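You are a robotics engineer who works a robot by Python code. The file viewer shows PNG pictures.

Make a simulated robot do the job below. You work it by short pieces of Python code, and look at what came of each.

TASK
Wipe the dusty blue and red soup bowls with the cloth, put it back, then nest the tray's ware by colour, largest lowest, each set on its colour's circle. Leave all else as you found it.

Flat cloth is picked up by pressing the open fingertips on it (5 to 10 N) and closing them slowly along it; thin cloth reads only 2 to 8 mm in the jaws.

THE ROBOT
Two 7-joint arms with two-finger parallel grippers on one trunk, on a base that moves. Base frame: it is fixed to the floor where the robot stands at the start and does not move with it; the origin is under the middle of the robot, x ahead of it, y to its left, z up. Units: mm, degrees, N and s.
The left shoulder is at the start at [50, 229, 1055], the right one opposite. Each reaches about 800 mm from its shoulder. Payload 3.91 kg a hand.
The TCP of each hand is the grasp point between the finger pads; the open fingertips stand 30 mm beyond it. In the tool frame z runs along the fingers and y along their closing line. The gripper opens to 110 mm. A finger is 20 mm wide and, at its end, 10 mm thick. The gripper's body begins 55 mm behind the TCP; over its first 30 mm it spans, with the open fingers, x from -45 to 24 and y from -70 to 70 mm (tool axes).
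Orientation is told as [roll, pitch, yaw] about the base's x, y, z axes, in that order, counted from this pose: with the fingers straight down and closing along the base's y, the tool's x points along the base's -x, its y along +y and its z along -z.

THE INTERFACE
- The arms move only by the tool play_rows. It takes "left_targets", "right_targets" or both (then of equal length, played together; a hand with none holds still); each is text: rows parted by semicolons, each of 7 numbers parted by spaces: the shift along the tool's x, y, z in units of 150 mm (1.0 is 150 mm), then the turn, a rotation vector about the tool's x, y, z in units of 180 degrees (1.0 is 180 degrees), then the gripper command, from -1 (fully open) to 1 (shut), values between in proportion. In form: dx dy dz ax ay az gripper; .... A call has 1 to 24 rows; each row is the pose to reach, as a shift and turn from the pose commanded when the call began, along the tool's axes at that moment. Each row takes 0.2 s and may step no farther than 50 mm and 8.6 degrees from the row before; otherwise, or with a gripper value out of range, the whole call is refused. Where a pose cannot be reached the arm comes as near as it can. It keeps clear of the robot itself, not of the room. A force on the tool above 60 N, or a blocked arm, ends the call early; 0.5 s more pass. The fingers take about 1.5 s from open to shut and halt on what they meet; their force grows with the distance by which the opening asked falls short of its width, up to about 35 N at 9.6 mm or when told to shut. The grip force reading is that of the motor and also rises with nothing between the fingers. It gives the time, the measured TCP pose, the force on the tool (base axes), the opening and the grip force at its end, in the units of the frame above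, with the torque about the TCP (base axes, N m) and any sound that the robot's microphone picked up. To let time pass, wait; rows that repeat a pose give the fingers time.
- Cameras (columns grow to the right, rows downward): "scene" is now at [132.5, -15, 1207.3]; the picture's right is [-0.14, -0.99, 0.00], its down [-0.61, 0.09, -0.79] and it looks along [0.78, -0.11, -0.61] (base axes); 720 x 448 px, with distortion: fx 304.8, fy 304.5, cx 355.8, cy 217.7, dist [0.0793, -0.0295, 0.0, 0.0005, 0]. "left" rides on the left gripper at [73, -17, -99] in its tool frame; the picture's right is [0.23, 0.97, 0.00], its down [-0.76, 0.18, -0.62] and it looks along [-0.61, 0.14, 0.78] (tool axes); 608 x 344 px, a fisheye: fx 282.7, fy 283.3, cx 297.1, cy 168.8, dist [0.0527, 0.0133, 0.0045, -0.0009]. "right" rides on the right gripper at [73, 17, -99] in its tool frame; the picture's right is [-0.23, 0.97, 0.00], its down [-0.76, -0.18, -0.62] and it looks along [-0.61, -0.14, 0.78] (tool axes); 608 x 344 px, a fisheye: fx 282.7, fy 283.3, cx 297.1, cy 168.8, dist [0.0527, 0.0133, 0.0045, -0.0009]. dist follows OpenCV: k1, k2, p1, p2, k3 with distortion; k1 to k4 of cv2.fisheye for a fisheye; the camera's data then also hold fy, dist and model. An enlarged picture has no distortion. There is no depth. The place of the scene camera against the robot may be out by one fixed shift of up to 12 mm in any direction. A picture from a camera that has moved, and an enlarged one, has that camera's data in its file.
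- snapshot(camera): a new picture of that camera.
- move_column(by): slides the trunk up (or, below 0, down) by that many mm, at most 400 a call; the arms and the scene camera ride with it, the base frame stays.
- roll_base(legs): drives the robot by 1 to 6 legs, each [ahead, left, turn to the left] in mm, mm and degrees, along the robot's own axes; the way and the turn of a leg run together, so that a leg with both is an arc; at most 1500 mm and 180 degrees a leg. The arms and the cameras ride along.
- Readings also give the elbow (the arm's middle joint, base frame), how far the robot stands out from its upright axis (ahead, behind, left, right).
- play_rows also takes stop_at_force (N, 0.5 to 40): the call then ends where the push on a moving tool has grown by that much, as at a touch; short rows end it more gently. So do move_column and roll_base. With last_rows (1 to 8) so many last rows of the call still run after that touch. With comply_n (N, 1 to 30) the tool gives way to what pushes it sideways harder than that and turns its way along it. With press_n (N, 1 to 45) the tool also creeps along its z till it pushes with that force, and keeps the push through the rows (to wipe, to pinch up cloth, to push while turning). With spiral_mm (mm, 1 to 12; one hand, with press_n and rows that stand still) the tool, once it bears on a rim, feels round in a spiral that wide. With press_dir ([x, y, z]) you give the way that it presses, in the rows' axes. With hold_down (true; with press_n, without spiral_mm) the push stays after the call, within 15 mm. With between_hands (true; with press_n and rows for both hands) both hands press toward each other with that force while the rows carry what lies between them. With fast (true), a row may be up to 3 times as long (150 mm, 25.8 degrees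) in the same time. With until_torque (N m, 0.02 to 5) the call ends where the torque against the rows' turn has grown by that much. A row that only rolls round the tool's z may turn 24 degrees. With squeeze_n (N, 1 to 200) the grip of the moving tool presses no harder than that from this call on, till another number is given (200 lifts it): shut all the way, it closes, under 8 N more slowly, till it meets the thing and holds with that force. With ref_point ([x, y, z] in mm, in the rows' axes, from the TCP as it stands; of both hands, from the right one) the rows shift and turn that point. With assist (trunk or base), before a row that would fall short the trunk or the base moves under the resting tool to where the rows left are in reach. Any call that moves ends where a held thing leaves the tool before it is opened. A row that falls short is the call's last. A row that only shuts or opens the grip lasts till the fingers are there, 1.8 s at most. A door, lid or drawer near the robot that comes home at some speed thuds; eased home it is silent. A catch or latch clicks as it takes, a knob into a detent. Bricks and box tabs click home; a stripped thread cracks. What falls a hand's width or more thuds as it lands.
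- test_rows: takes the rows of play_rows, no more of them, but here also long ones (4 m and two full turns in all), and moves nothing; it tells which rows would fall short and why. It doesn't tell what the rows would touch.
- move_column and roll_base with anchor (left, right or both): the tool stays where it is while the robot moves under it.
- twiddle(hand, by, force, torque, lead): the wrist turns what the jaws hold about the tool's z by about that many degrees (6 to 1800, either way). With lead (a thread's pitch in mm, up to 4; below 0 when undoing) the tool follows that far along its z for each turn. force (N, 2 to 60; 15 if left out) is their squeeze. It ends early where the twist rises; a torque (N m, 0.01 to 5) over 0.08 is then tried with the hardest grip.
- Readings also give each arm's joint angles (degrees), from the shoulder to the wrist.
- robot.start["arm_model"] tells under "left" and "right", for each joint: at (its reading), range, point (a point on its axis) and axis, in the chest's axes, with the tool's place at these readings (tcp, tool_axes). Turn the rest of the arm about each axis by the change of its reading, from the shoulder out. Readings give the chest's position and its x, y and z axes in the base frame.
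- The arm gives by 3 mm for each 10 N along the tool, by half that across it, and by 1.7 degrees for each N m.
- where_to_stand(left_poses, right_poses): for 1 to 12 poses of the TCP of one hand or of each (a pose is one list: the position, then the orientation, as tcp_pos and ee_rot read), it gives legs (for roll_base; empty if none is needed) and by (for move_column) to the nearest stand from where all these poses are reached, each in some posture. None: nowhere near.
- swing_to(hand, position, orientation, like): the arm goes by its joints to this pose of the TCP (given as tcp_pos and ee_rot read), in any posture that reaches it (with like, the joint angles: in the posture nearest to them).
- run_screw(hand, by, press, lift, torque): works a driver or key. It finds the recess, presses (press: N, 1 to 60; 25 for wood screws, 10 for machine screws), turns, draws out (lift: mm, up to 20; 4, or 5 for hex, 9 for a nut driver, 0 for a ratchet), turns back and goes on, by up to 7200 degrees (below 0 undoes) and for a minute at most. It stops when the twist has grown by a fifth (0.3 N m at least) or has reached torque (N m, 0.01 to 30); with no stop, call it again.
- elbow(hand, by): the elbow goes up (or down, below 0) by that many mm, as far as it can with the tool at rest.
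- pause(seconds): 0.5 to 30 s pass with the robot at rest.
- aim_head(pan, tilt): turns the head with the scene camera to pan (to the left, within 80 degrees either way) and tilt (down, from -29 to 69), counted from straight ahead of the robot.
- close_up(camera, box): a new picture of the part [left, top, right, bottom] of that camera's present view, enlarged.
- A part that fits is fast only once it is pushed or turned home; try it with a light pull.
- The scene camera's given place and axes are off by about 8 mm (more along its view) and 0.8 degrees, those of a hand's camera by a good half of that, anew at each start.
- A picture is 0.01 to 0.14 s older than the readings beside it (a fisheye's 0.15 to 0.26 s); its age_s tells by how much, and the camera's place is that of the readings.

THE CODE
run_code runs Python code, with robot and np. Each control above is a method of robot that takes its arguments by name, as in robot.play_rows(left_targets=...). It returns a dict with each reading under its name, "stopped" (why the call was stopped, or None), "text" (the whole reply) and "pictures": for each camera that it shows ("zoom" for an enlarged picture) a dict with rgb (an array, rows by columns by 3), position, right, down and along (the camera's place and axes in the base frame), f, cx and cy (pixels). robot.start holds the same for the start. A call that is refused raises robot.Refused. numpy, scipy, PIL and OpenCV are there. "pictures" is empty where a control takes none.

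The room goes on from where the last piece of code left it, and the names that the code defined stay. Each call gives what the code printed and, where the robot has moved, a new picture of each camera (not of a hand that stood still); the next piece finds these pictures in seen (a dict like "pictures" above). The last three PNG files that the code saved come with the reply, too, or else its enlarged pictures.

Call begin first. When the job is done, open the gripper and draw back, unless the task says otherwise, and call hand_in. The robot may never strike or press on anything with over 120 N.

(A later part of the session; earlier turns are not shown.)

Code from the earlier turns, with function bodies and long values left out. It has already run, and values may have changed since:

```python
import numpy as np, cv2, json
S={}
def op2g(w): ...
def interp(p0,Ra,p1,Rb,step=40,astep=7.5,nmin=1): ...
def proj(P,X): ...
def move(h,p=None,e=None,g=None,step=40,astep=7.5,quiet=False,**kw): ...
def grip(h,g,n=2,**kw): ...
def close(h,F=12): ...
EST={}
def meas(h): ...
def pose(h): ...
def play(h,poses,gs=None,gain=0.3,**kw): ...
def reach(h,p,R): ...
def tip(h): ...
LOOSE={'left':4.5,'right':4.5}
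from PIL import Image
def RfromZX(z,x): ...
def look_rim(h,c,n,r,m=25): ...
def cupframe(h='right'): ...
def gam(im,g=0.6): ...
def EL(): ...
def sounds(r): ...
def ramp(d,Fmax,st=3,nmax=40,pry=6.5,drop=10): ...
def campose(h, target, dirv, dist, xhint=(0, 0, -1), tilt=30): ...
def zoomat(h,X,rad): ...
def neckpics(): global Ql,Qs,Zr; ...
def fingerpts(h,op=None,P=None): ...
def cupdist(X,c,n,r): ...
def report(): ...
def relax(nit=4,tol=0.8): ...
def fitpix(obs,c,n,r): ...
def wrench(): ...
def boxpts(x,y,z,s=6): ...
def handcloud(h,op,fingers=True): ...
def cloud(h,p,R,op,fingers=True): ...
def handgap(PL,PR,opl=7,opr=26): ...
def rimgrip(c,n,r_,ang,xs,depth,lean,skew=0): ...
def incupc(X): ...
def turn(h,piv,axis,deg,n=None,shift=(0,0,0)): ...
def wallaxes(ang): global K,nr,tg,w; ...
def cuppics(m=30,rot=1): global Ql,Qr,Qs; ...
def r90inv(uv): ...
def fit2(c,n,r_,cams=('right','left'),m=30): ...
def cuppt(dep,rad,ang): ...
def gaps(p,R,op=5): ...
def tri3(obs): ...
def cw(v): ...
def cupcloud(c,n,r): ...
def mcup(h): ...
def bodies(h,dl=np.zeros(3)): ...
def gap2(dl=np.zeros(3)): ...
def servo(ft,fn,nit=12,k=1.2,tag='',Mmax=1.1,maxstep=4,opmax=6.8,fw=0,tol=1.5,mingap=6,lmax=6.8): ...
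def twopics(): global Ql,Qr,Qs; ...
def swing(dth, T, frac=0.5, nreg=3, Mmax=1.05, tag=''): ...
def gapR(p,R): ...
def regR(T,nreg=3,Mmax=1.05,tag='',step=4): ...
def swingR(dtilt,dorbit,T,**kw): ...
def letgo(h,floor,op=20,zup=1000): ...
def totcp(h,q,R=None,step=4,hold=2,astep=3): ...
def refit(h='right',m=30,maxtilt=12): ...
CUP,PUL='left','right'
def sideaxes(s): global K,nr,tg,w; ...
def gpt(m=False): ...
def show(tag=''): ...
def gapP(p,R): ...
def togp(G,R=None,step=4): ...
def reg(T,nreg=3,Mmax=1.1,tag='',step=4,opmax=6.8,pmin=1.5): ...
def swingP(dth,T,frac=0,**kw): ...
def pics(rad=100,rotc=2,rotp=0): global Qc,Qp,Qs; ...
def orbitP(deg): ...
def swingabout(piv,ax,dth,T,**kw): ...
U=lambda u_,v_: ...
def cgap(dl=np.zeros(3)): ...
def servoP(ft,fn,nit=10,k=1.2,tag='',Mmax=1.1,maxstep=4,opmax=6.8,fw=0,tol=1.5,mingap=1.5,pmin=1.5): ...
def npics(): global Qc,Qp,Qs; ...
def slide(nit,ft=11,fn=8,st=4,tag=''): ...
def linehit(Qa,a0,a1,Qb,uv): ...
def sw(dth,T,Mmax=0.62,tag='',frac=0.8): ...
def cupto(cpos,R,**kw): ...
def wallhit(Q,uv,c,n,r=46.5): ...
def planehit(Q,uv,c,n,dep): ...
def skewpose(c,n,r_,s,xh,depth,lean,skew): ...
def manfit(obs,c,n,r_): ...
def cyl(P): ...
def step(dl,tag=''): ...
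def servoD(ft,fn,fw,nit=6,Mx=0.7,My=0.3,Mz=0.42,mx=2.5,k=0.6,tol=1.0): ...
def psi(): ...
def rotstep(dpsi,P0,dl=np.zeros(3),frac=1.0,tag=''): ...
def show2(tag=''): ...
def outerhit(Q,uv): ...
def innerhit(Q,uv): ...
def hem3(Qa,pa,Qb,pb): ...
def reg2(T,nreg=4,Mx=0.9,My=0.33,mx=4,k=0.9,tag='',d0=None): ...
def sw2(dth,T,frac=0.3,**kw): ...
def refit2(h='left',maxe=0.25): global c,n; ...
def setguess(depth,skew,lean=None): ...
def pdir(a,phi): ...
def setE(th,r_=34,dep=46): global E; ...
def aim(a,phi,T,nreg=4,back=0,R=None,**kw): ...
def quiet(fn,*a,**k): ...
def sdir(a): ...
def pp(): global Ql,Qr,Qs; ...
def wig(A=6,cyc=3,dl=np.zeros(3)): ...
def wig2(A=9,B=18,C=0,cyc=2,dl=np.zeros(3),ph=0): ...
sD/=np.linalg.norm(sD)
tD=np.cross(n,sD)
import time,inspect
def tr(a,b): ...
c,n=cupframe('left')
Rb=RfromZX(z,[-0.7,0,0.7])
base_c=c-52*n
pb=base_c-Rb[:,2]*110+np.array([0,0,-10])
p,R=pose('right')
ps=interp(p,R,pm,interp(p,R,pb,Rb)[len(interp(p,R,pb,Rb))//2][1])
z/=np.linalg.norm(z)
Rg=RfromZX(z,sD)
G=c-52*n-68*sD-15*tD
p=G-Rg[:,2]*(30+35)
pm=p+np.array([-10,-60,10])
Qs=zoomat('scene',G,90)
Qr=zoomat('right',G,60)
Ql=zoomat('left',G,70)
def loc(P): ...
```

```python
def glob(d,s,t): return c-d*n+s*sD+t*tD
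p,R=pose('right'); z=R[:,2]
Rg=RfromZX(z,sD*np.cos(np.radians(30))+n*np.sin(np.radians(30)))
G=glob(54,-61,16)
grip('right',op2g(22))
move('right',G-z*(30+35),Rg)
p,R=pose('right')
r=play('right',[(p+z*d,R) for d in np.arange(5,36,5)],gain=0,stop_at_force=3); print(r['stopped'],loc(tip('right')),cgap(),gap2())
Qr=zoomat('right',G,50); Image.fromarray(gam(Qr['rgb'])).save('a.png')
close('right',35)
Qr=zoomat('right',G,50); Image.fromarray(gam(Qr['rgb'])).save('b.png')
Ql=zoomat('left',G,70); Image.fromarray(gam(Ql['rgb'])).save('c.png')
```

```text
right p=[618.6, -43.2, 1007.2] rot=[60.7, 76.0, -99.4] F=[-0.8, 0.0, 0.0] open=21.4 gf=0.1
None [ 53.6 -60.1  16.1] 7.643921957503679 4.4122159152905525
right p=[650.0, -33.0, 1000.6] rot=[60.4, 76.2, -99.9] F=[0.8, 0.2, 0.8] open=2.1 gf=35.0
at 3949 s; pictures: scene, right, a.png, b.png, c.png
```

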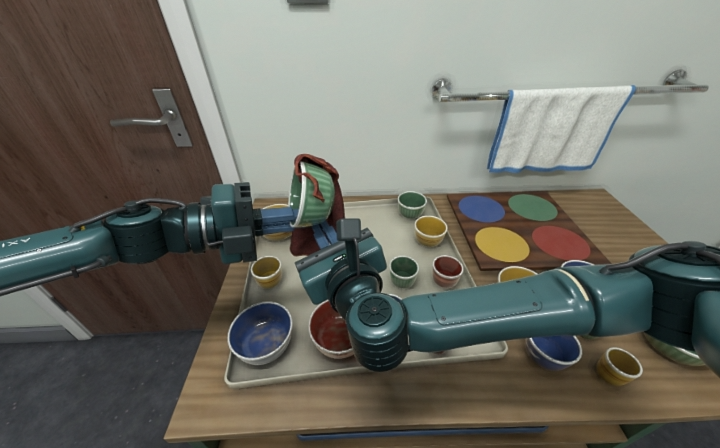

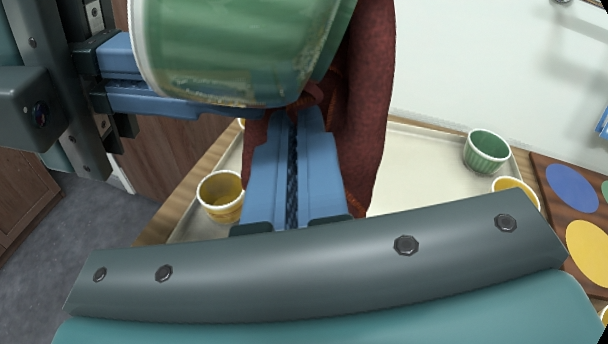

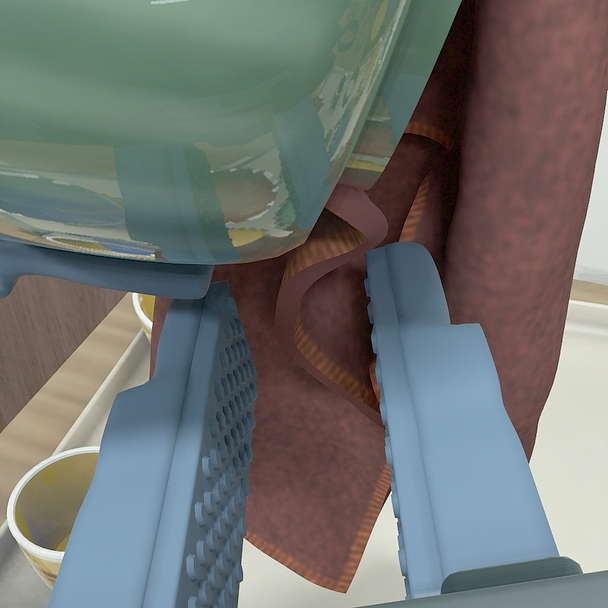

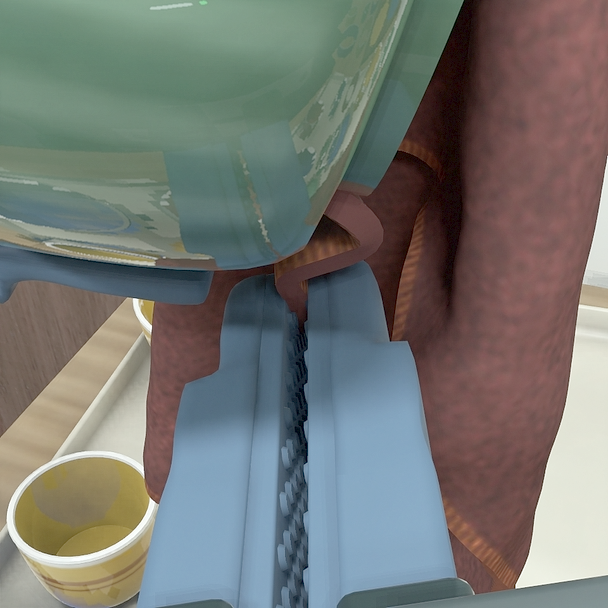

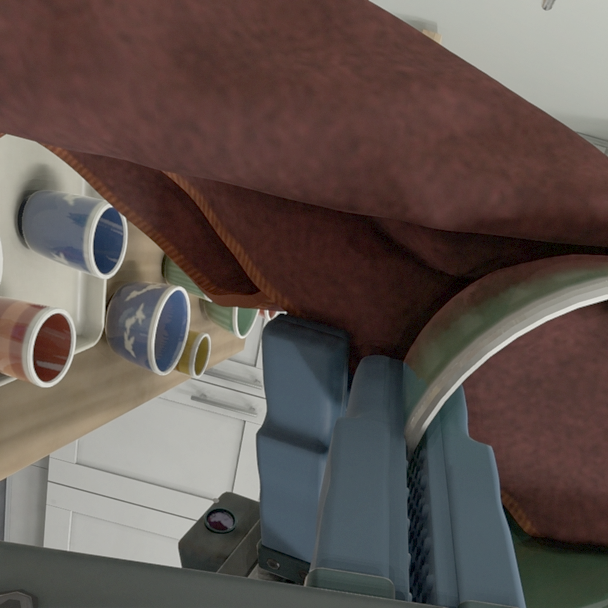

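```python
print(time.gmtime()[3:6],S['right_joint angles'],S['right_opening'],S['right_grasp_force'])
LOOSE['left']=60;LOOSE['right']=60
GP=np.array([0,0,24.])
E=glob(47,-28,-6); K=E.copy(); tg=-n.copy(); nr=sD.copy(); w=tD.copy()
def dirv(d,s,t): v=-d*n+s*sD+t*tD; return v/np.linalg.norm(v)
def swing(d1,T,nreg=3,L=None,**kw):
    d0=(gpt()-E)/np.linalg.norm(gpt()-E); m=max(1,int(np.ceil(np.degrees(np.arccos(np.clip(d0@d1,-1,1)))/12)))
    for i in range(1,m+1):
        d=d0+(d1-d0)*i/m; d/=np.linalg.norm(d); L_=np.linalg.norm(gpt()-E)
        p,R=pose(PUL); dl=E+d*L_-gpt()
        if cgap(dl)<1.5: print('cg',cgap(dl)); return False
        play(PUL,[(p+dl*q,R) for q in (0.33,0.66,1,1)],gain=0)
        if not quiet(reg2,T,nreg if i==m else 1,**kw): return False
    return True
swing(dirv(1,-0.5,0),6)
swing(dirv(1,0.2,-0.1),10)
print(loc(gpt(True)),cgap())
def p3():
    global Qs,Qr,Ql
    Qs=zoomat('scene',glob(40,0,0),90); Image.fromarray(gam(Qs['rgb'])).save('a.png')
    Qr=zoomat('right',glob(45,-5,0),70); Image.fromarray(gam(Qr['rgb'])).save('b.png')
    Ql=look_rim(CUP,*cupframe(CUP),46.5,m=30); Image.fromarray(gam(np.ascontiguousarray(np.rot90(Ql['rgb'],1)))).save('c.png')
p3()
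```

```text
(13, 16, 6) [67.8, 20.0, -100.1, 113.1, 158.5, 72.9, 83.5] 2.1 35.0
 L 38.1 psi 47 dep 60.4 r 61.3 az 172 cg 9.6 Fr -0.9 Fd 0.3 Ft -0.2 M [ 0.06  0.01 -0.01] op 2.8 2.1
 L 42.4 psi 47 dep 69.7 r 61.8 az 173 cg 12.8 Fr -1.1 Fd 0.8 Ft -0.2 M [ 0.08 -0.03 -0.03] op 2.8 2.1
 L 46.8 psi 47 dep 79.5 r 60.1 az 175 cg 15.4 Fr -3.1 Fd 2.9 Ft -0.9 M [ 0.14 -0.08  0.03] op 2.8 2.1
psi 47 dep 83.1 r 53.5 az -178 cg 12.3 Fr -3.4 Fd 4.6 Ft -2.5 M [ 0.14 -0.16 -0.  ] op 2.8 2.1
 L 42.3 psi 47 dep 84.7 r 46.7 az -175 cg 14.1 Fr -1.9 Fd 4.8 Ft -3.1 M [ 0.13 -0.15  0.03] op 2.8 2.1
 L 42.5 psi 47 dep 87.2 r 41.9 az -172 cg 16.5 Fr -1.0 Fd 6.9 Ft -4.1 M [ 0.19 -0.24 -0.  ] op 2.8 2.1
 L 42.9 psi 47 dep 89.5 r 35.7 az -167 cg 17.5 Fr 0.6 Fd 8.6 Ft -3.8 M [ 0.1  -0.15  0.03] op 2.8 2.1
psi 47 dep 89.4 r 29.0 az -163 cg 17.7 Fr 2.9 Fd 8.9 Ft -3.7 M [ 0.09 -0.15  0.01] op 2.8 2.1
 L 41.2 psi 47 dep 87.6 r 24.3 az -159 cg 15.7 Fr 4.4 Fd 9.1 Ft -3.5 M [ 0.02 -0.14  0.04] op 2.8 2.1
[ 87.6 -22.5  -8.7] 15.727028989875194
at 3983 s; pictures: scene, right, left, a.png, b.png, c.png
```

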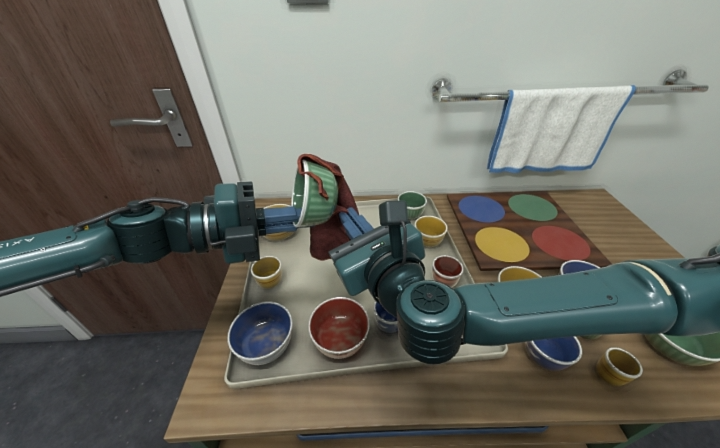

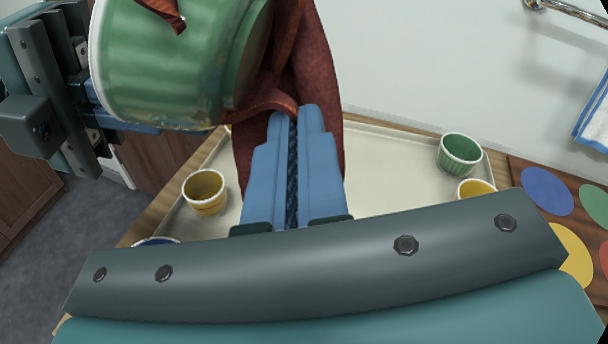

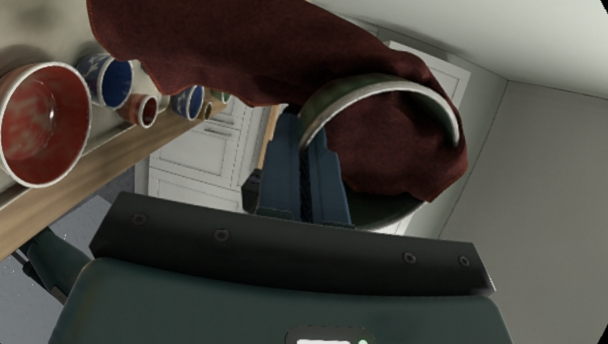

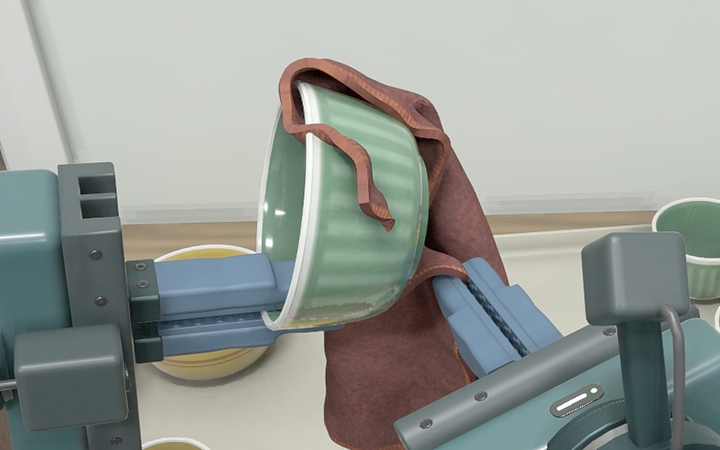

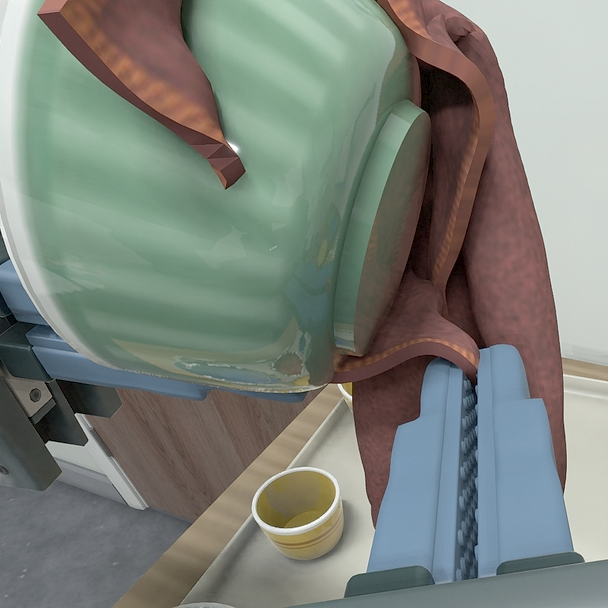

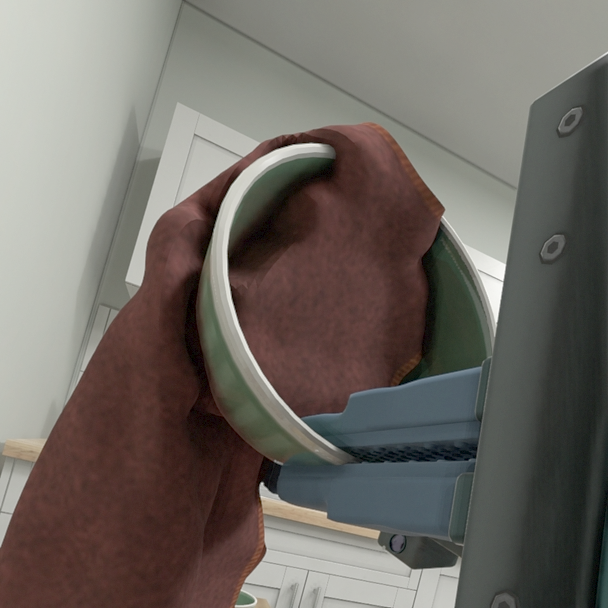

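```python
E=glob(50,-32,6)
def wigD(A=8,cyc=2,adv=2):
    global w
    f,M=quiet(show2); d=f/np.linalg.norm(f); w=tD-d*(d@tD); w/=np.linalg.norm(w)
    p,R=pose(PUL); seq=[0.5]+[1,1,0,-1,-1,0]*cyc+[0]
    r=play(PUL,[(p+w*A*s+d*adv*min(1,(i+1)/len(seq)*2),R) for i,s in enumerate(seq)],gain=0)
    if r['stopped'] or 'out of reach' in r['text']: print('STOP/SHORT',r['text'][:200])
    f,M=show2('wig'); return f,M
ok=swing(dirv(1,0.8,-0.3),16,nreg=4,Mx=1.0,My=0.36)
for i in range(3):
    if not ok: break
    f,M=wigD(8,2,2); ok=S['right_opening']>1.3 and quiet(reg2,19,2,Mx=1.0,My=0.36)
    print(loc(gpt(True)))
p3()
```

```text
L 44.9 psi 47 dep 87.5 r 16.8 az -144 cg 14.9 Fr 8.5 Fd 11.3 Ft -3.4 M [-0.09 -0.15  0.03] op 2.8 2.1
psi 47 dep 83.4 r 10.0 az -140 cg 10.8 Fr 11.9 Fd 11.0 Ft -1.6 M [-0.22 -0.07  0.02] op 2.8 2.1
psi 47 dep 83.4 r 10.0 az -140 cg 10.7 Fr 11.7 Fd 10.7 Ft -1.9 M [-0.2  -0.04  0.01] op 2.8 2.1
wig psi 47 dep 85.4 r 9.5 az -123 cg 12.7 Fr 9.8 Fd 10.5 Ft -3.2 M [-0.12 -0.17  0.07] op 2.8 2.1
 L 48.3 psi 47 dep 85.8 r 9.9 az -111 cg 13.7 Fr 12.0 Fd 12.8 Ft -3.2 M [-0.12 -0.13  0.04] op 2.8 2.1
[85.8 -3.3 -9.1]
psi 47 dep 85.9 r 9.9 az -110 cg 13.8 Fr 11.6 Fd 12.7 Ft -3.3 M [-0.13 -0.16  0.03] op 2.8 2.1
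wig psi 47 dep 89.2 r 7.9 az -107 cg 15.2 Fr 11.8 Fd 13.7 Ft -3.4 M [-0.11 -0.15  0.09] op 2.8 2.1
psi 47 dep 89.2 r 7.9 az -107 cg 15.2 Fr 11.6 Fd 13.6 Ft -3.6 M [-0.09 -0.18  0.05] op 2.8 2.1
[89.2 -2.2 -7.4]
psi 47 dep 89.2 r 7.9 az -106 cg 15.2 Fr 11.5 Fd 13.8 Ft -3.3 M [-0.09 -0.12  0.07] op 2.8 2.1
wig psi 47 dep 89.2 r 8.6 az -109 cg 14.9 Fr 12.3 Fd 14.7 Ft -3.3 M [-0.04 -0.11  0.04] op 2.7 2.1
psi 47 dep 89.2 r 8.7 az -109 cg 14.9 Fr 12.1 Fd 14.8 Ft -3.1 M [-0.08 -0.14  0.06] op 2.7 2.1
[89.2 -2.7 -8. ]
at 4010 s; pictures: scene, right, left, a.png, b.png, c.png
```

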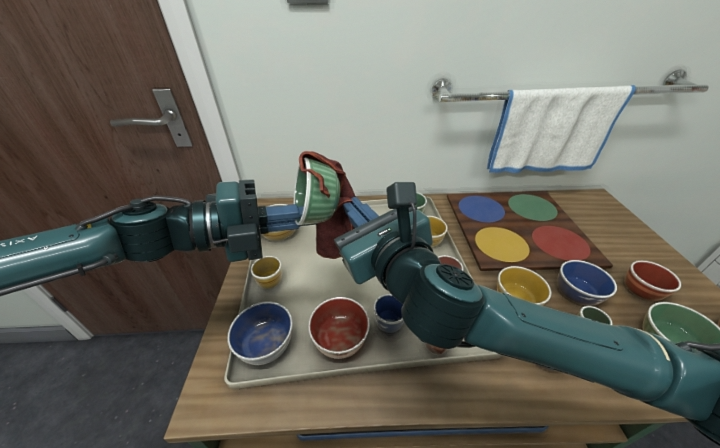

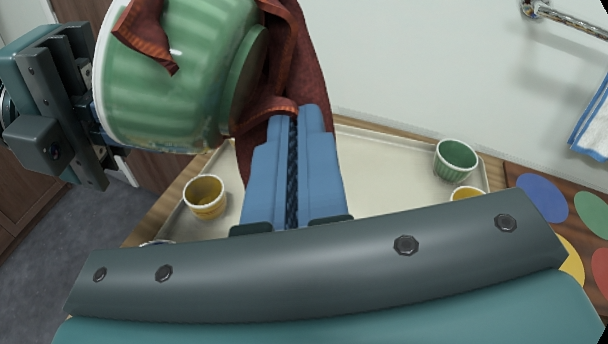

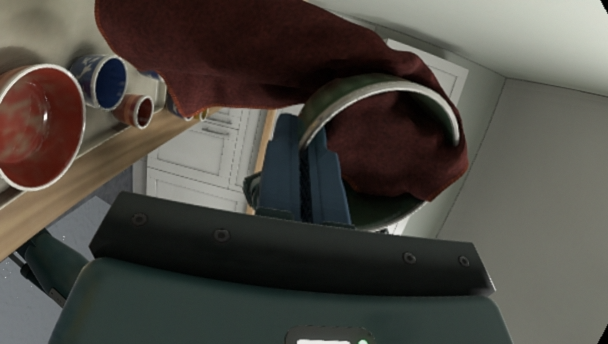

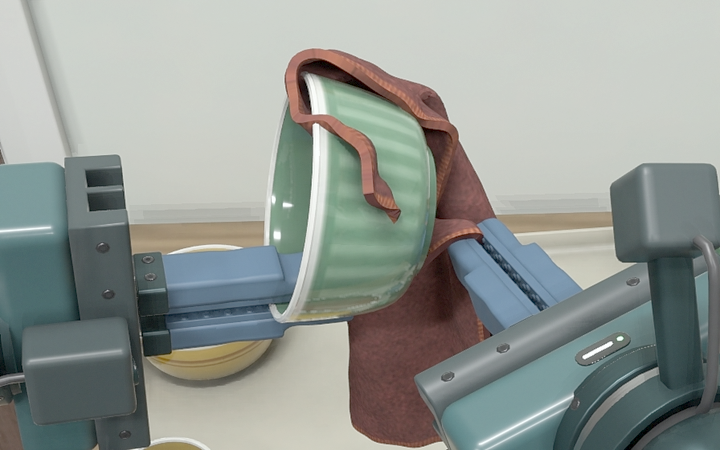

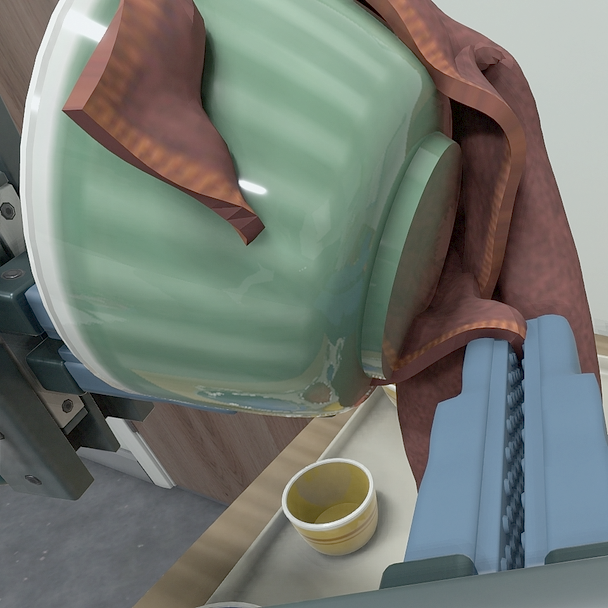

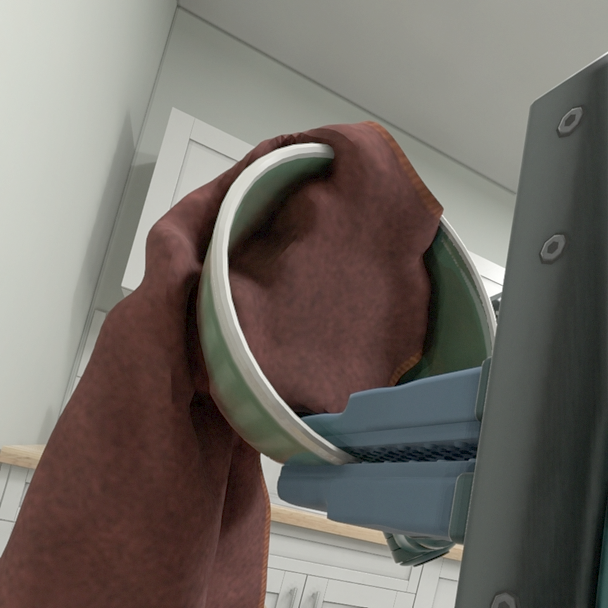

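```python
E=glob(50,-32,2)
kw=dict(Mx=1.0,My=0.38)
ok=swing(dirv(1,0.0,0.05),20,nreg=4,**kw)
for i in range(2):
    if not ok: break
    f,M=quiet(wigD,11,2,2); ok=S['right_opening']>1.3 and quiet(reg2,24,2,**kw)
print(loc(gpt(True)))
Qr=zoomat('right',glob(50,-15,0),50); im1=gam(Qr['rgb'])
if ok: ok=swing(dirv(1,0.5,0.05),24,nreg=2,**kw)
for i in range(2):
    if not ok: break
    f,M=quiet(wigD,11,2,2); ok=S['right_opening']>1.3 and quiet(reg2,24,2,**kw)
print(loc(gpt(True)),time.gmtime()[3:6])
p3(); Image.fromarray(im1).save('a.png')
```

```text
psi 47 dep 92.6 r 10.0 az -143 cg 16.8 Fr 9.5 Fd 16.9 Ft -1.8 M [ 0.08 -0.08  0.03] op 2.7 2.1
psi 47 dep 97.0 r 16.4 az -168 cg 21.0 Fr 6.0 Fd 18.5 Ft -0.3 M [ 0.22 -0.02 -0.02] op 2.7 2.1
psi 47 dep 99.1 r 24.7 az -177 cg 22.6 Fr 3.3 Fd 20.4 Ft 1.2 M [0.27 0.02 0.01] op 2.8 2.1
psi 47 dep 98.3 r 32.8 az 179 cg 22.3 Fr 0.8 Fd 19.4 Ft 2.1 M [ 0.29  0.06 -0.  ] op 2.8 2.1
wig psi 47 dep 99.2 r 32.4 az 177 cg 23.4 Fr 2.1 Fd 20.9 Ft 1.4 M [ 0.24  0.03 -0.  ] op 2.8 2.1
 L 52.2 psi 47 dep 102.1 r 33.0 az 176 cg 24.9 Fr 2.1 Fd 23.7 Ft 2.1 M [0.29 0.07 0.  ] op 2.8 2.1
wig psi 47 dep 102.2 r 34.1 az 177 cg 25.3 Fr 2.1 Fd 24.8 Ft 2.1 M [0.31 0.06 0.  ] op 2.8 2.2
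psi 47 dep 102.3 r 34.1 az 177 cg 25.5 Fr 2.1 Fd 24.9 Ft 2.1 M [0.3  0.06 0.  ] op 2.8 2.1
[102.3 -33.9   2.2]
 L 51.8 psi 47 dep 101.3 r 25.9 az 177 cg 24.2 Fr 4.8 Fd 24.1 Ft 2.2 M [ 0.25  0.02 -0.01] op 2.8 2.1
psi 47 dep 100.2 r 16.5 az 174 cg 23.3 Fr 7.8 Fd 22.9 Ft 2.2 M [0.24 0.1  0.01] op 2.8 2.1
psi 47 dep 97.5 r 9.9 az 175 cg 21.1 Fr 10.0 Fd 21.1 Ft 2.1 M [ 0.12  0.05 -0.02] op 2.7 2.1
wig psi 47 dep 97.8 r 7.7 az 171 cg 21.4 Fr 10.5 Fd 21.0 Ft 2.1 M [ 0.12  0.14 -0.06] op 2.7 2.1
psi 47 dep 97.8 r 7.7 az 171 cg 21.4 Fr 10.7 Fd 21.1 Ft 2.4 M [ 0.14  0.09 -0.06] op 2.7 2.1
wig psi 47 dep 98.2 r 7.8 az 174 cg 20.9 Fr 12.4 Fd 24.4 Ft 2.6 M [ 0.16  0.14 -0.03] op 2.7 2.2
 L 53.6 psi 47 dep 98.2 r 8.8 az -179 cg 22.4 Fr 10.5 Fd 21.4 Ft 2.1 M [ 0.17  0.07 -0.05] op 2.7 1.9
[98.2 -8.7  0.1] (13, 43, 20)
at 4059 s; pictures: scene, right, b.png, c.png, a.png
```

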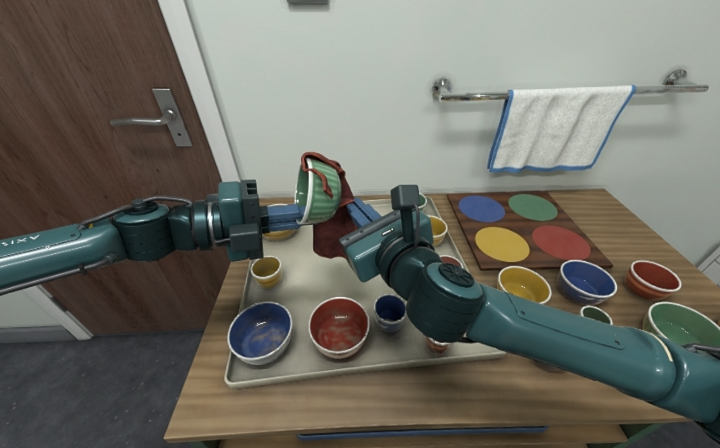

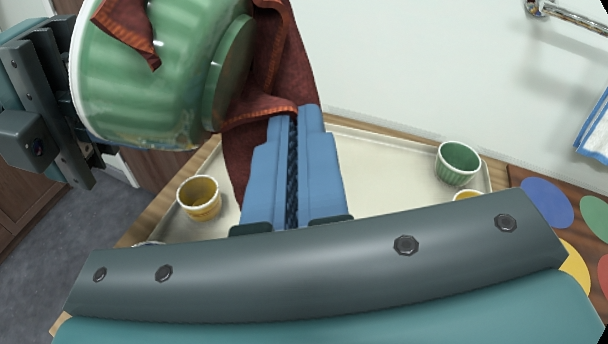

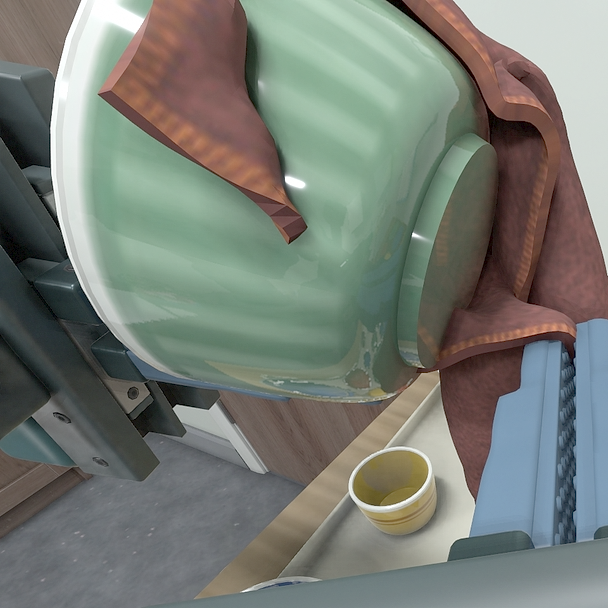

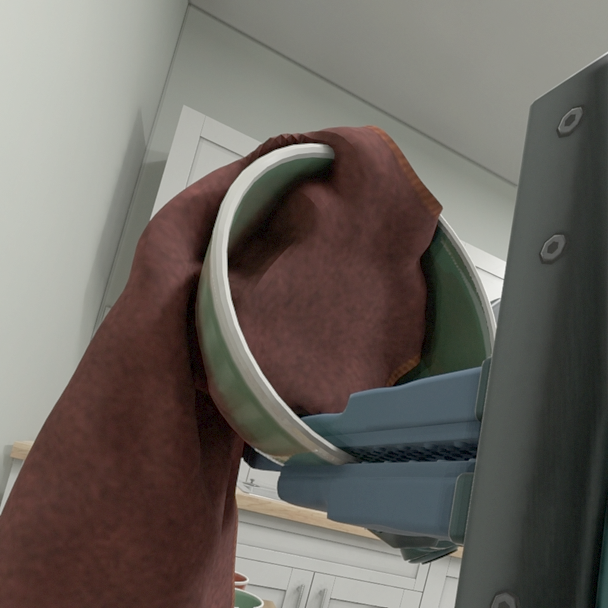

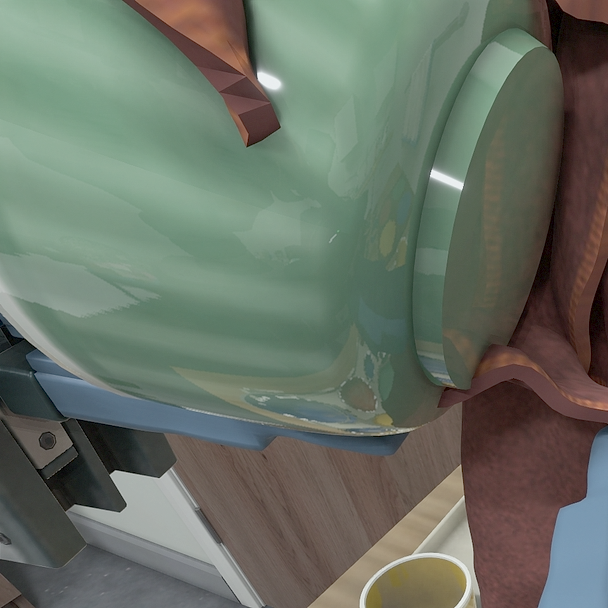

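```python
t0=time.time(); s0=S['time_s']; print(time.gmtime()[3:6])
f,M=show2(); print(time.time()-t0,S['time_s']-s0)
E=glob(50,-32,2); L=np.linalg.norm(gpt()-E); d0=(gpt()-E)/L; d1=dirv(0.62,1,-0.1); p,R=pose('right'); g0=gpt()
ps=[]
for i in range(1,19):
    d=d0+(d1-d0)*min(1,i/14); d/=np.linalg.norm(d); ps.append((p+E+d*(L+3*i/18)-g0+tD*8*np.sin(i*np.pi/3),R))
t1=time.time(); r=play('right',ps+[ps[-1]]*2,gain=0); print(r['stopped'],time.time()-t1,S['time_s']-s0)
f,M=show2(); print(loc(gpt(True)))
t1=time.time(); Qr=zoomat('right',glob(45,-5,0),60); Image.fromarray(gam(Qr['rgb'])).save('b.png'); print(time.time()-t1)
```

```text
(13, 44, 20)
 psi 47 dep 98.2 r 8.8 az -179 cg 22.4 Fr 10.2 Fd 21.5 Ft 2.0 M [ 0.17  0.05 -0.05] op 2.7 1.9
16.22197437286377 3.0
None 17.05265164375305 4.5
 psi 47 dep 93.7 r 5.2 az -98 cg 18.3 Fr 14.9 Fd 18.9 Ft -1.9 M [-0.02 -0.02 -0.03] op 2.7 1.9
[93.7 -0.6 -4.9]
8.265884637832642
at 4063 s; pictures: scene, right, b.png
```

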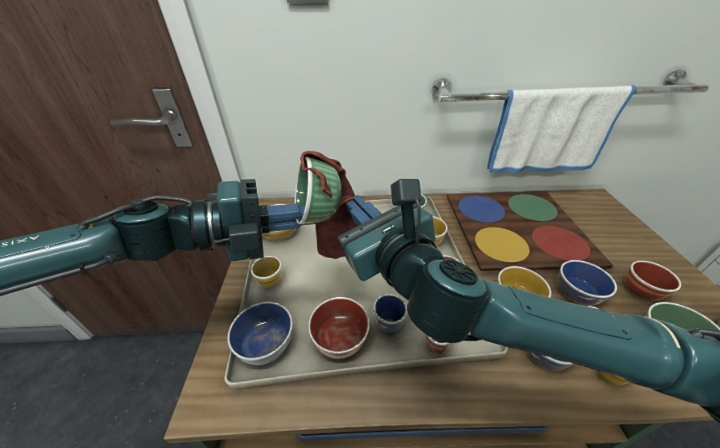

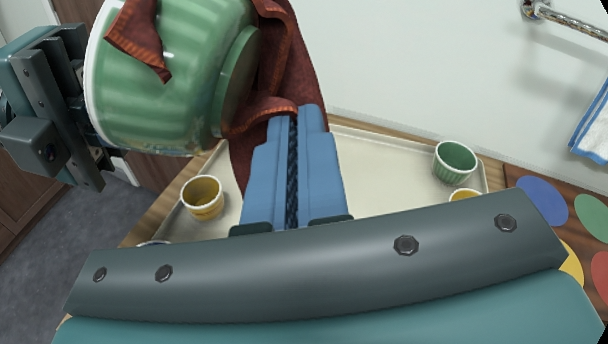

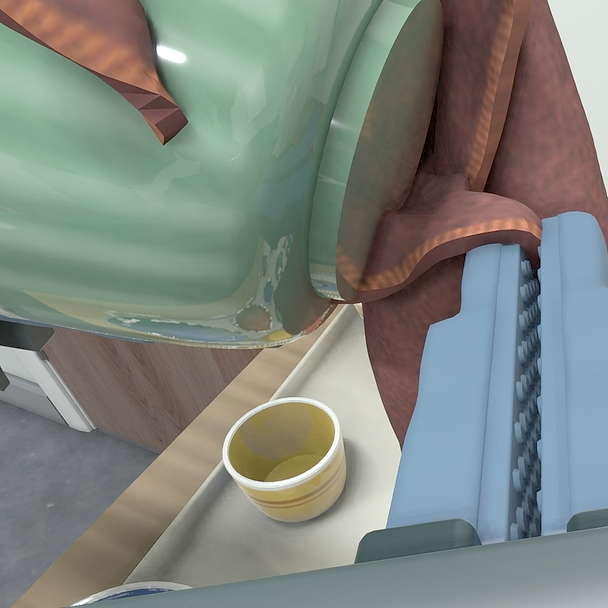

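```python
print(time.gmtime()[3:6]); print(r['text'][:1500]); print(pose('right')[0],meas('right')[0],S['right_joint angles'])
t1=time.time(); q=robot.snapshot(camera='right'); print(time.time()-t1)
t1=time.time(); q=robot.pause(seconds=0.5); print(time.time()-t1,q['time_s'])
```

```text
(13, 45, 33)
time_s: 4061.9
left_tcp_pos: [657.6, 4.1, 1034.8]
left_ee_rot: [82.9, 0.4, -165.5]
left_force: [1.9, -22.9, 8.0]
left_torque: [-0.14, -0.08, -0.12]
left_opening: 2.7
left_grasp_force: 34.5
left_joint angles: [68.4, 57.6, -86.5, 105.8, -7.2, 22.2, -11.9]
left_elbow: [419.4, 409.8, 1118.2]
right_tcp_pos: [648.4, -89.5, 1046.4]
right_ee_rot: [56.1, 75.5, -101.4]
right_force: [-2.4, 22.5, -9.9]
right_torque: [-0.35, 0.21, 0.55]
right_opening: 1.9
right_grasp_force: 35.2
right_joint angles: [49.6, 31.5, -72.5, 124.2, 165.4, 61.6, 57.8]
right_elbow: [400.9, -440.7, 1010.2]
right hand out of reach, approached as far as the arm can: row 6 (row 6: joint 5 at its end (1 is at the shoulder); short by 5.0 mm and 0.0 degrees)
right joints allow a turn about the tool's z of: [120.0, -250.0]
trunk travel left (down, up): [-406.0, 97.0]
robot x, y, heading: [167.1, -54.6, -4.0]
stands out: [546.0, 295.0, 544.0, 439.0]
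chest position: [167.3, -53.1, 1185.9]
chest axes: [[0.9975, -0.0701, -0.0002], [0.0701, 0.9975, 0.0], [0.0002, 0.0, 1.0]]
head pan, tilt: [-0.1, 40.1]
stops so far: 1
[ 650.8   -89.04 1074.08] [ 648.5  -89.4 1046.5] [49.6, 31.4, -72.5, 124.2, 165.4, 61.6, 57.8]
14.881542921066284
3.7544589042663574 4065.3
at 4065 s; pictures: scene
```

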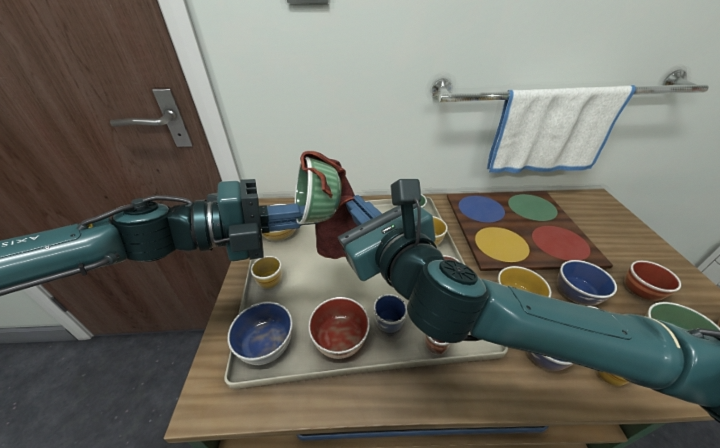

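```python
t0=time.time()
EST['right']=meas('right')
def lwig(dl,A=9,cyc=3):
    p,R=pose('left'); seq=[0.5]+[1,1,0,-1,-1,0]*cyc+[0,0,0]
    r=play('left',[(p+tD*A*s+dl*min(1,(i+1)/len(seq)*1.5),R) for i,s in enumerate(seq)],gain=0)
    if r['stopped'] or 'out of reach' in r['text']: print('STOP/SHORT',r['text'][-600:])
    cm,nm=mcup('left')[:2]; v=gpt(True)-cm; f=np.array(S.get('left_mean force',S['left_force']))+[0,0,0.9]
    print('grip dep %.1f s %.1f t %.1f'%(-v@nm,v@sD,v@tD),'Fs %.1f Fd %.1f Ft %.1f'%(f@sD,-f@n,f@tD),'cg %.1f'%cgap(),S['left_opening'],S['right_opening'],'%.0f'%(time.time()-t0)); return f
f=lwig(-n*11-sD*14)
for i in range(2):
    F=np.linalg.norm(f)
    if S['right_opening']<1.3 or S['left_opening']>6: break
    f=lwig(-sD*np.clip((29-F)*0.7,0,8)+n*0)
Qr=zoomat('right',mcup('left')[0]-45*n-5*sD,60); Image.fromarray(gam(Qr['rgb'])).save('b.png'); print(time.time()-t0,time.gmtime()[3:6])
```

```text
grip dep 83.7 s 11.7 t -0.2 Fs 8.7 Fd 9.4 Ft -3.6 cg 15.1 2.7 2.0 32
grip dep 85.8 s 20.5 t -0.6 Fs 7.0 Fd 8.4 Ft -3.8 cg 17.1 2.8 2.0 57
grip dep 84.1 s 25.0 t 0.7 Fs 10.0 Fd 10.0 Ft -5.1 cg 15.6 2.8 1.9 87
93.42068147659302 (13, 48, 39)
at 4080 s; pictures: scene, right, left, b.png
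```

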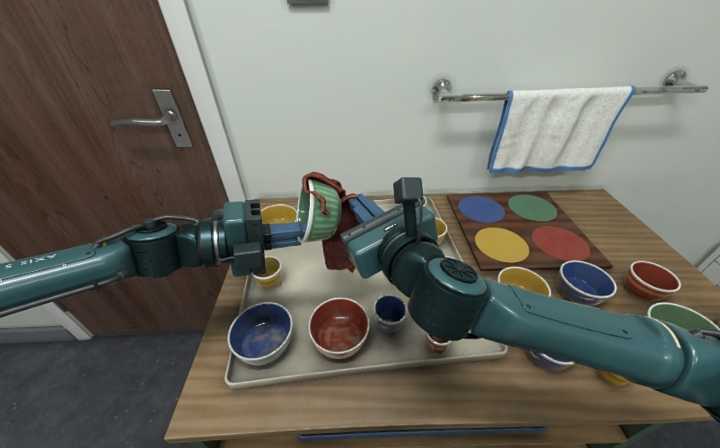

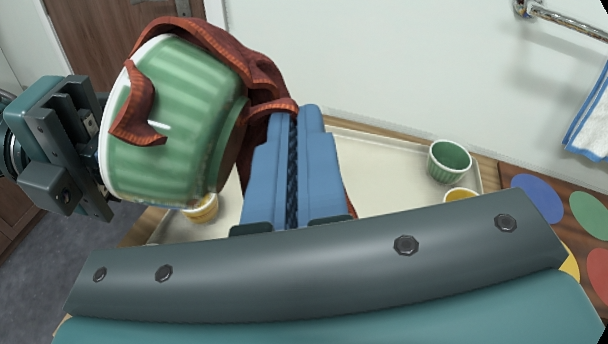

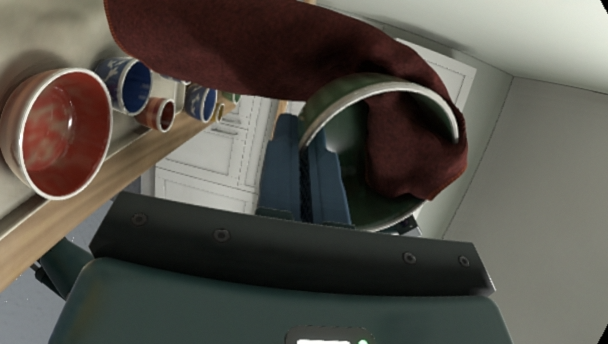

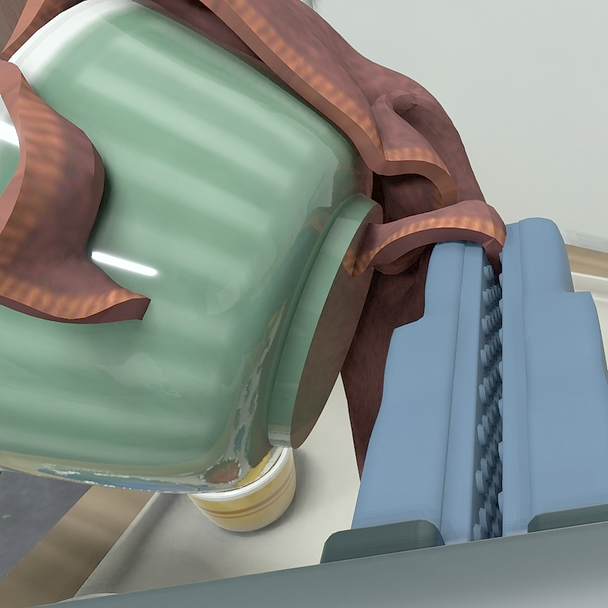

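```python
t0=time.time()
def rel(): cm=mcup('left')[0]; v=gpt(True)-cm; return np.array([-v@n,v@sD,v@tD])
path=[(80,38,-3),(74,50,-5),(64,61,-6),(52,69,-6),(38,74,-6),(24,77,-6)]
i=0; stuck=0; F=15
while i<len(path) and stuck<2:
    d=np.array(path[i])-rel()
    if F>21: d*=min(1,4/np.linalg.norm(d)); stuck+=1
    else: stuck=0
    dl=-(-d[0]*n+d[1]*sD+d[2]*tD)
    if cgap(-dl)<2: print('cg',cgap(-dl)); dl=dl-sD*5
    f=lwig(dl,A=8,cyc=2); F=np.linalg.norm(f)
    if stuck==0: i+=1
    if S['right_opening']<1.3 or S['left_opening']>6 or F>30: break
Qr=zoomat('right',mcup('left')[0]-25*n+30*sD,70); Image.fromarray(gam(Qr['rgb'])).save('b.png'); print(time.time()-t0,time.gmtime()[3:6],S['left_torque'])
```

```text
grip dep 81.9 s 35.0 t -4.2 Fs 12.2 Fd 8.9 Ft -6.4 cg 13.5 3.0 1.8 25
grip dep 76.3 s 43.1 t 0.2 Fs 17.1 Fd 7.1 Ft -8.3 cg 8.9 3.3 1.8 48
grip dep 70.7 s 58.7 t -11.1 Fs 19.6 Fd 4.5 Ft -6.2 cg 9.6 3.0 1.8 68
grip dep 68.5 s 61.2 t -8.2 Fs 21.5 Fd 3.9 Ft -6.3 cg 9.1 3.0 1.8 85
grip dep 66.1 s 61.6 t -9.1 Fs 21.7 Fd 2.2 Ft -6.2 cg 8.5 3.0 1.8 100
105.84692311286926 (13, 50, 42) [-0.57, -0.65, -0.43]
at 4098 s; pictures: scene, right, left, b.png
```

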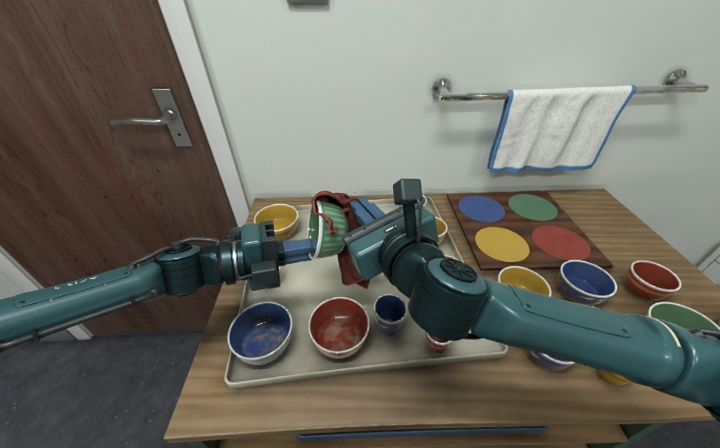

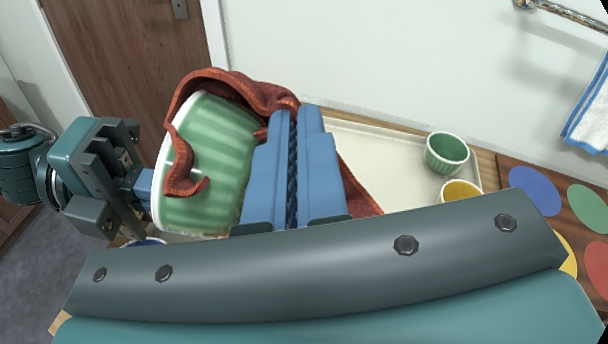

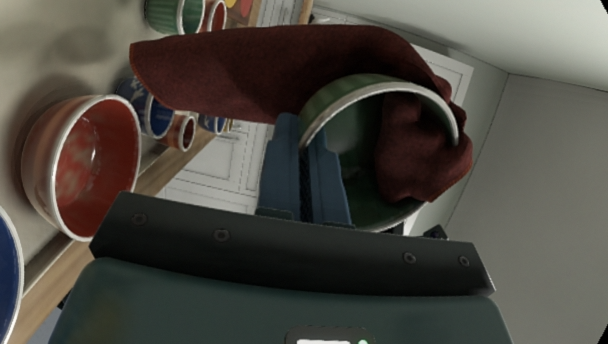

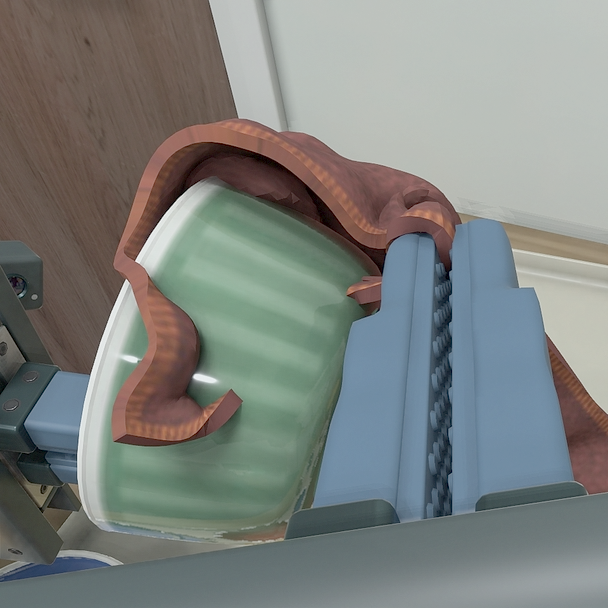

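```python
t0=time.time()
def peel(nit,T=23,angT=150):
    global f
    for it in range(nit):
        F=np.linalg.norm(f); fs,fd=f@sD,-f@n; a=np.arctan2(fs,fd)   # 0 = away from base, 180 = toward mouth
        u=np.array([np.cos(a),np.sin(a)]); v=np.array([-np.sin(a),np.cos(a)])
        if F<8: d2=np.array([-14,4.])
        else: d2=u*np.clip((T-F)*0.9,-4,10)+v*np.clip(np.radians(angT-np.degrees(a)%360)*45,-5,11)
        dt=np.clip(-(f@tD+2)*0.6,-3,3)
        dl=-(-d2[0]*n+d2[1]*sD+dt*tD)
        while cgap(-dl)<3: dl=dl-sD*2
        f=lwig(dl,A=8,cyc=2)
        if S['right_opening']<1.3 or S['left_opening']>6.3 or np.linalg.norm(f)>31 or meas('left')[0][2]<895: print('limit'); break
        if np.linalg.norm(f)<4 and rel()[0]<-60: break
peel(6)
Qr=zoomat('right',mcup('left')[0]-15*n+40*sD,70); Image.fromarray(gam(Qr['rgb'])).save('b.png'); print(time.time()-t0,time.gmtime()[3:6],S['left_torque'],meas('left')[0])
```

```text
grip dep 61.2 s 61.4 t -6.9 Fs 22.0 Fd -2.4 Ft -5.6 cg 4.3 3.0 1.8 21
grip dep 53.4 s 64.5 t -5.1 Fs 25.6 Fd -6.9 Ft -4.8 cg 6.4 3.7 1.7 39
grip dep 44.9 s 65.5 t -5.6 Fs 26.1 Fd -9.3 Ft -4.2 cg 6.3 5.5 1.7 60
grip dep 39.7 s 66.4 t -3.6 Fs 23.3 Fd -10.7 Ft -3.2 cg 6.7 7.6 1.7 79
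limit
84.42796301841736 (13, 52, 24) [-1.45, -0.67, -0.11] [666.6 -36.2 943. ]
at 4112 s; pictures: scene, right, left, b.png
```

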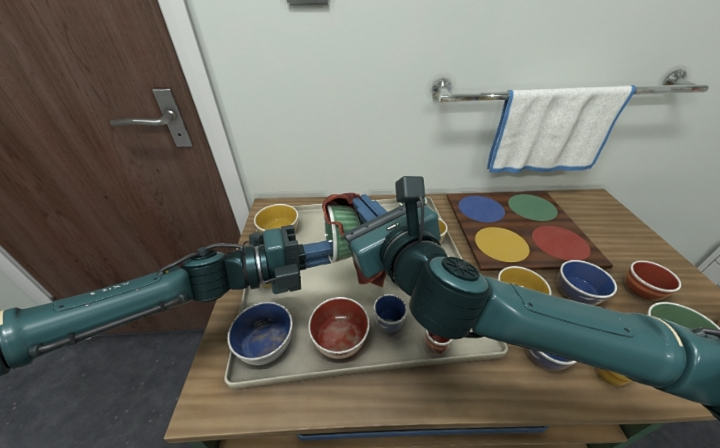

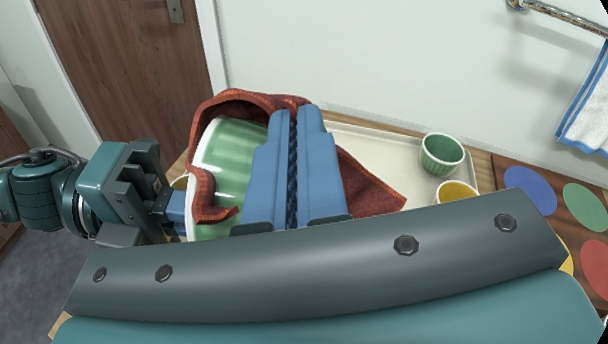

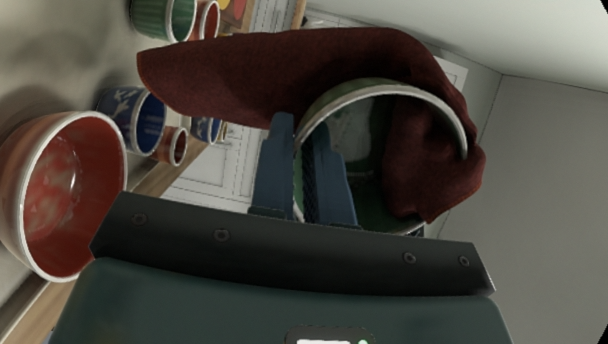

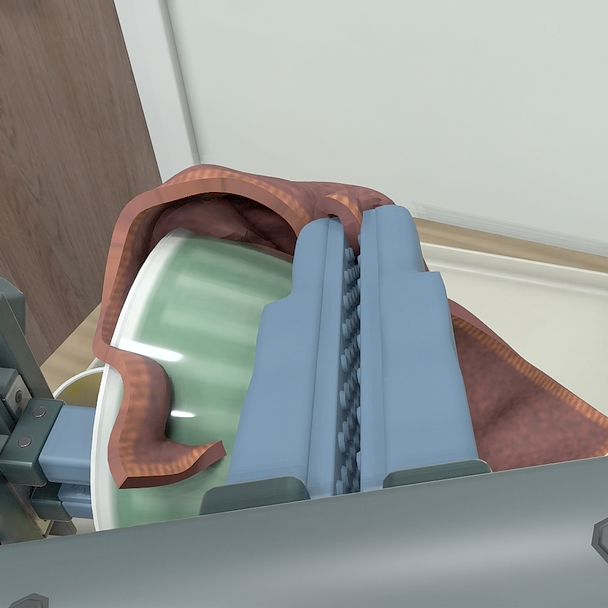

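```python
t0=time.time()
def torel(tgt,A=0,cyc=1):
    d=np.array(tgt)-rel(); return lwig(-(-d[0]*n+d[1]*sD+d[2]*tD),A=A,cyc=cyc)
f=torel((64,57,-4)); 
f=torel((84,45,-2),A=6,cyc=1)
Qr=zoomat('right',mcup('left')[0]-50*n+20*sD,55); Image.fromarray(gam(Qr['rgb'])).save('a.png')
f=torel((90,52,0),A=11,cyc=3)
Qr=zoomat('right',mcup('left')[0]-50*n+20*sD,55); Image.fromarray(gam(Qr['rgb'])).save('b.png'); print(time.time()-t0,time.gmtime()[3:6],S['left_torque'])
```

```text
grip dep 57.2 s 61.8 t -3.3 Fs 19.1 Fd -4.1 Ft -4.0 cg 5.0 3.1 1.7 10
grip dep 72.4 s 55.8 t -3.0 Fs 10.9 Fd 6.6 Ft -2.8 cg 11.2 3.0 1.8 20
grip dep 85.5 s 53.1 t -0.4 Fs 12.3 Fd 11.0 Ft -1.8 cg 18.2 3.1 1.8 47
52.10268306732178 (13, 53, 31) [0.42, -0.11, -0.27]
at 4122 s; pictures: scene, right, left, a.png, b.png
```

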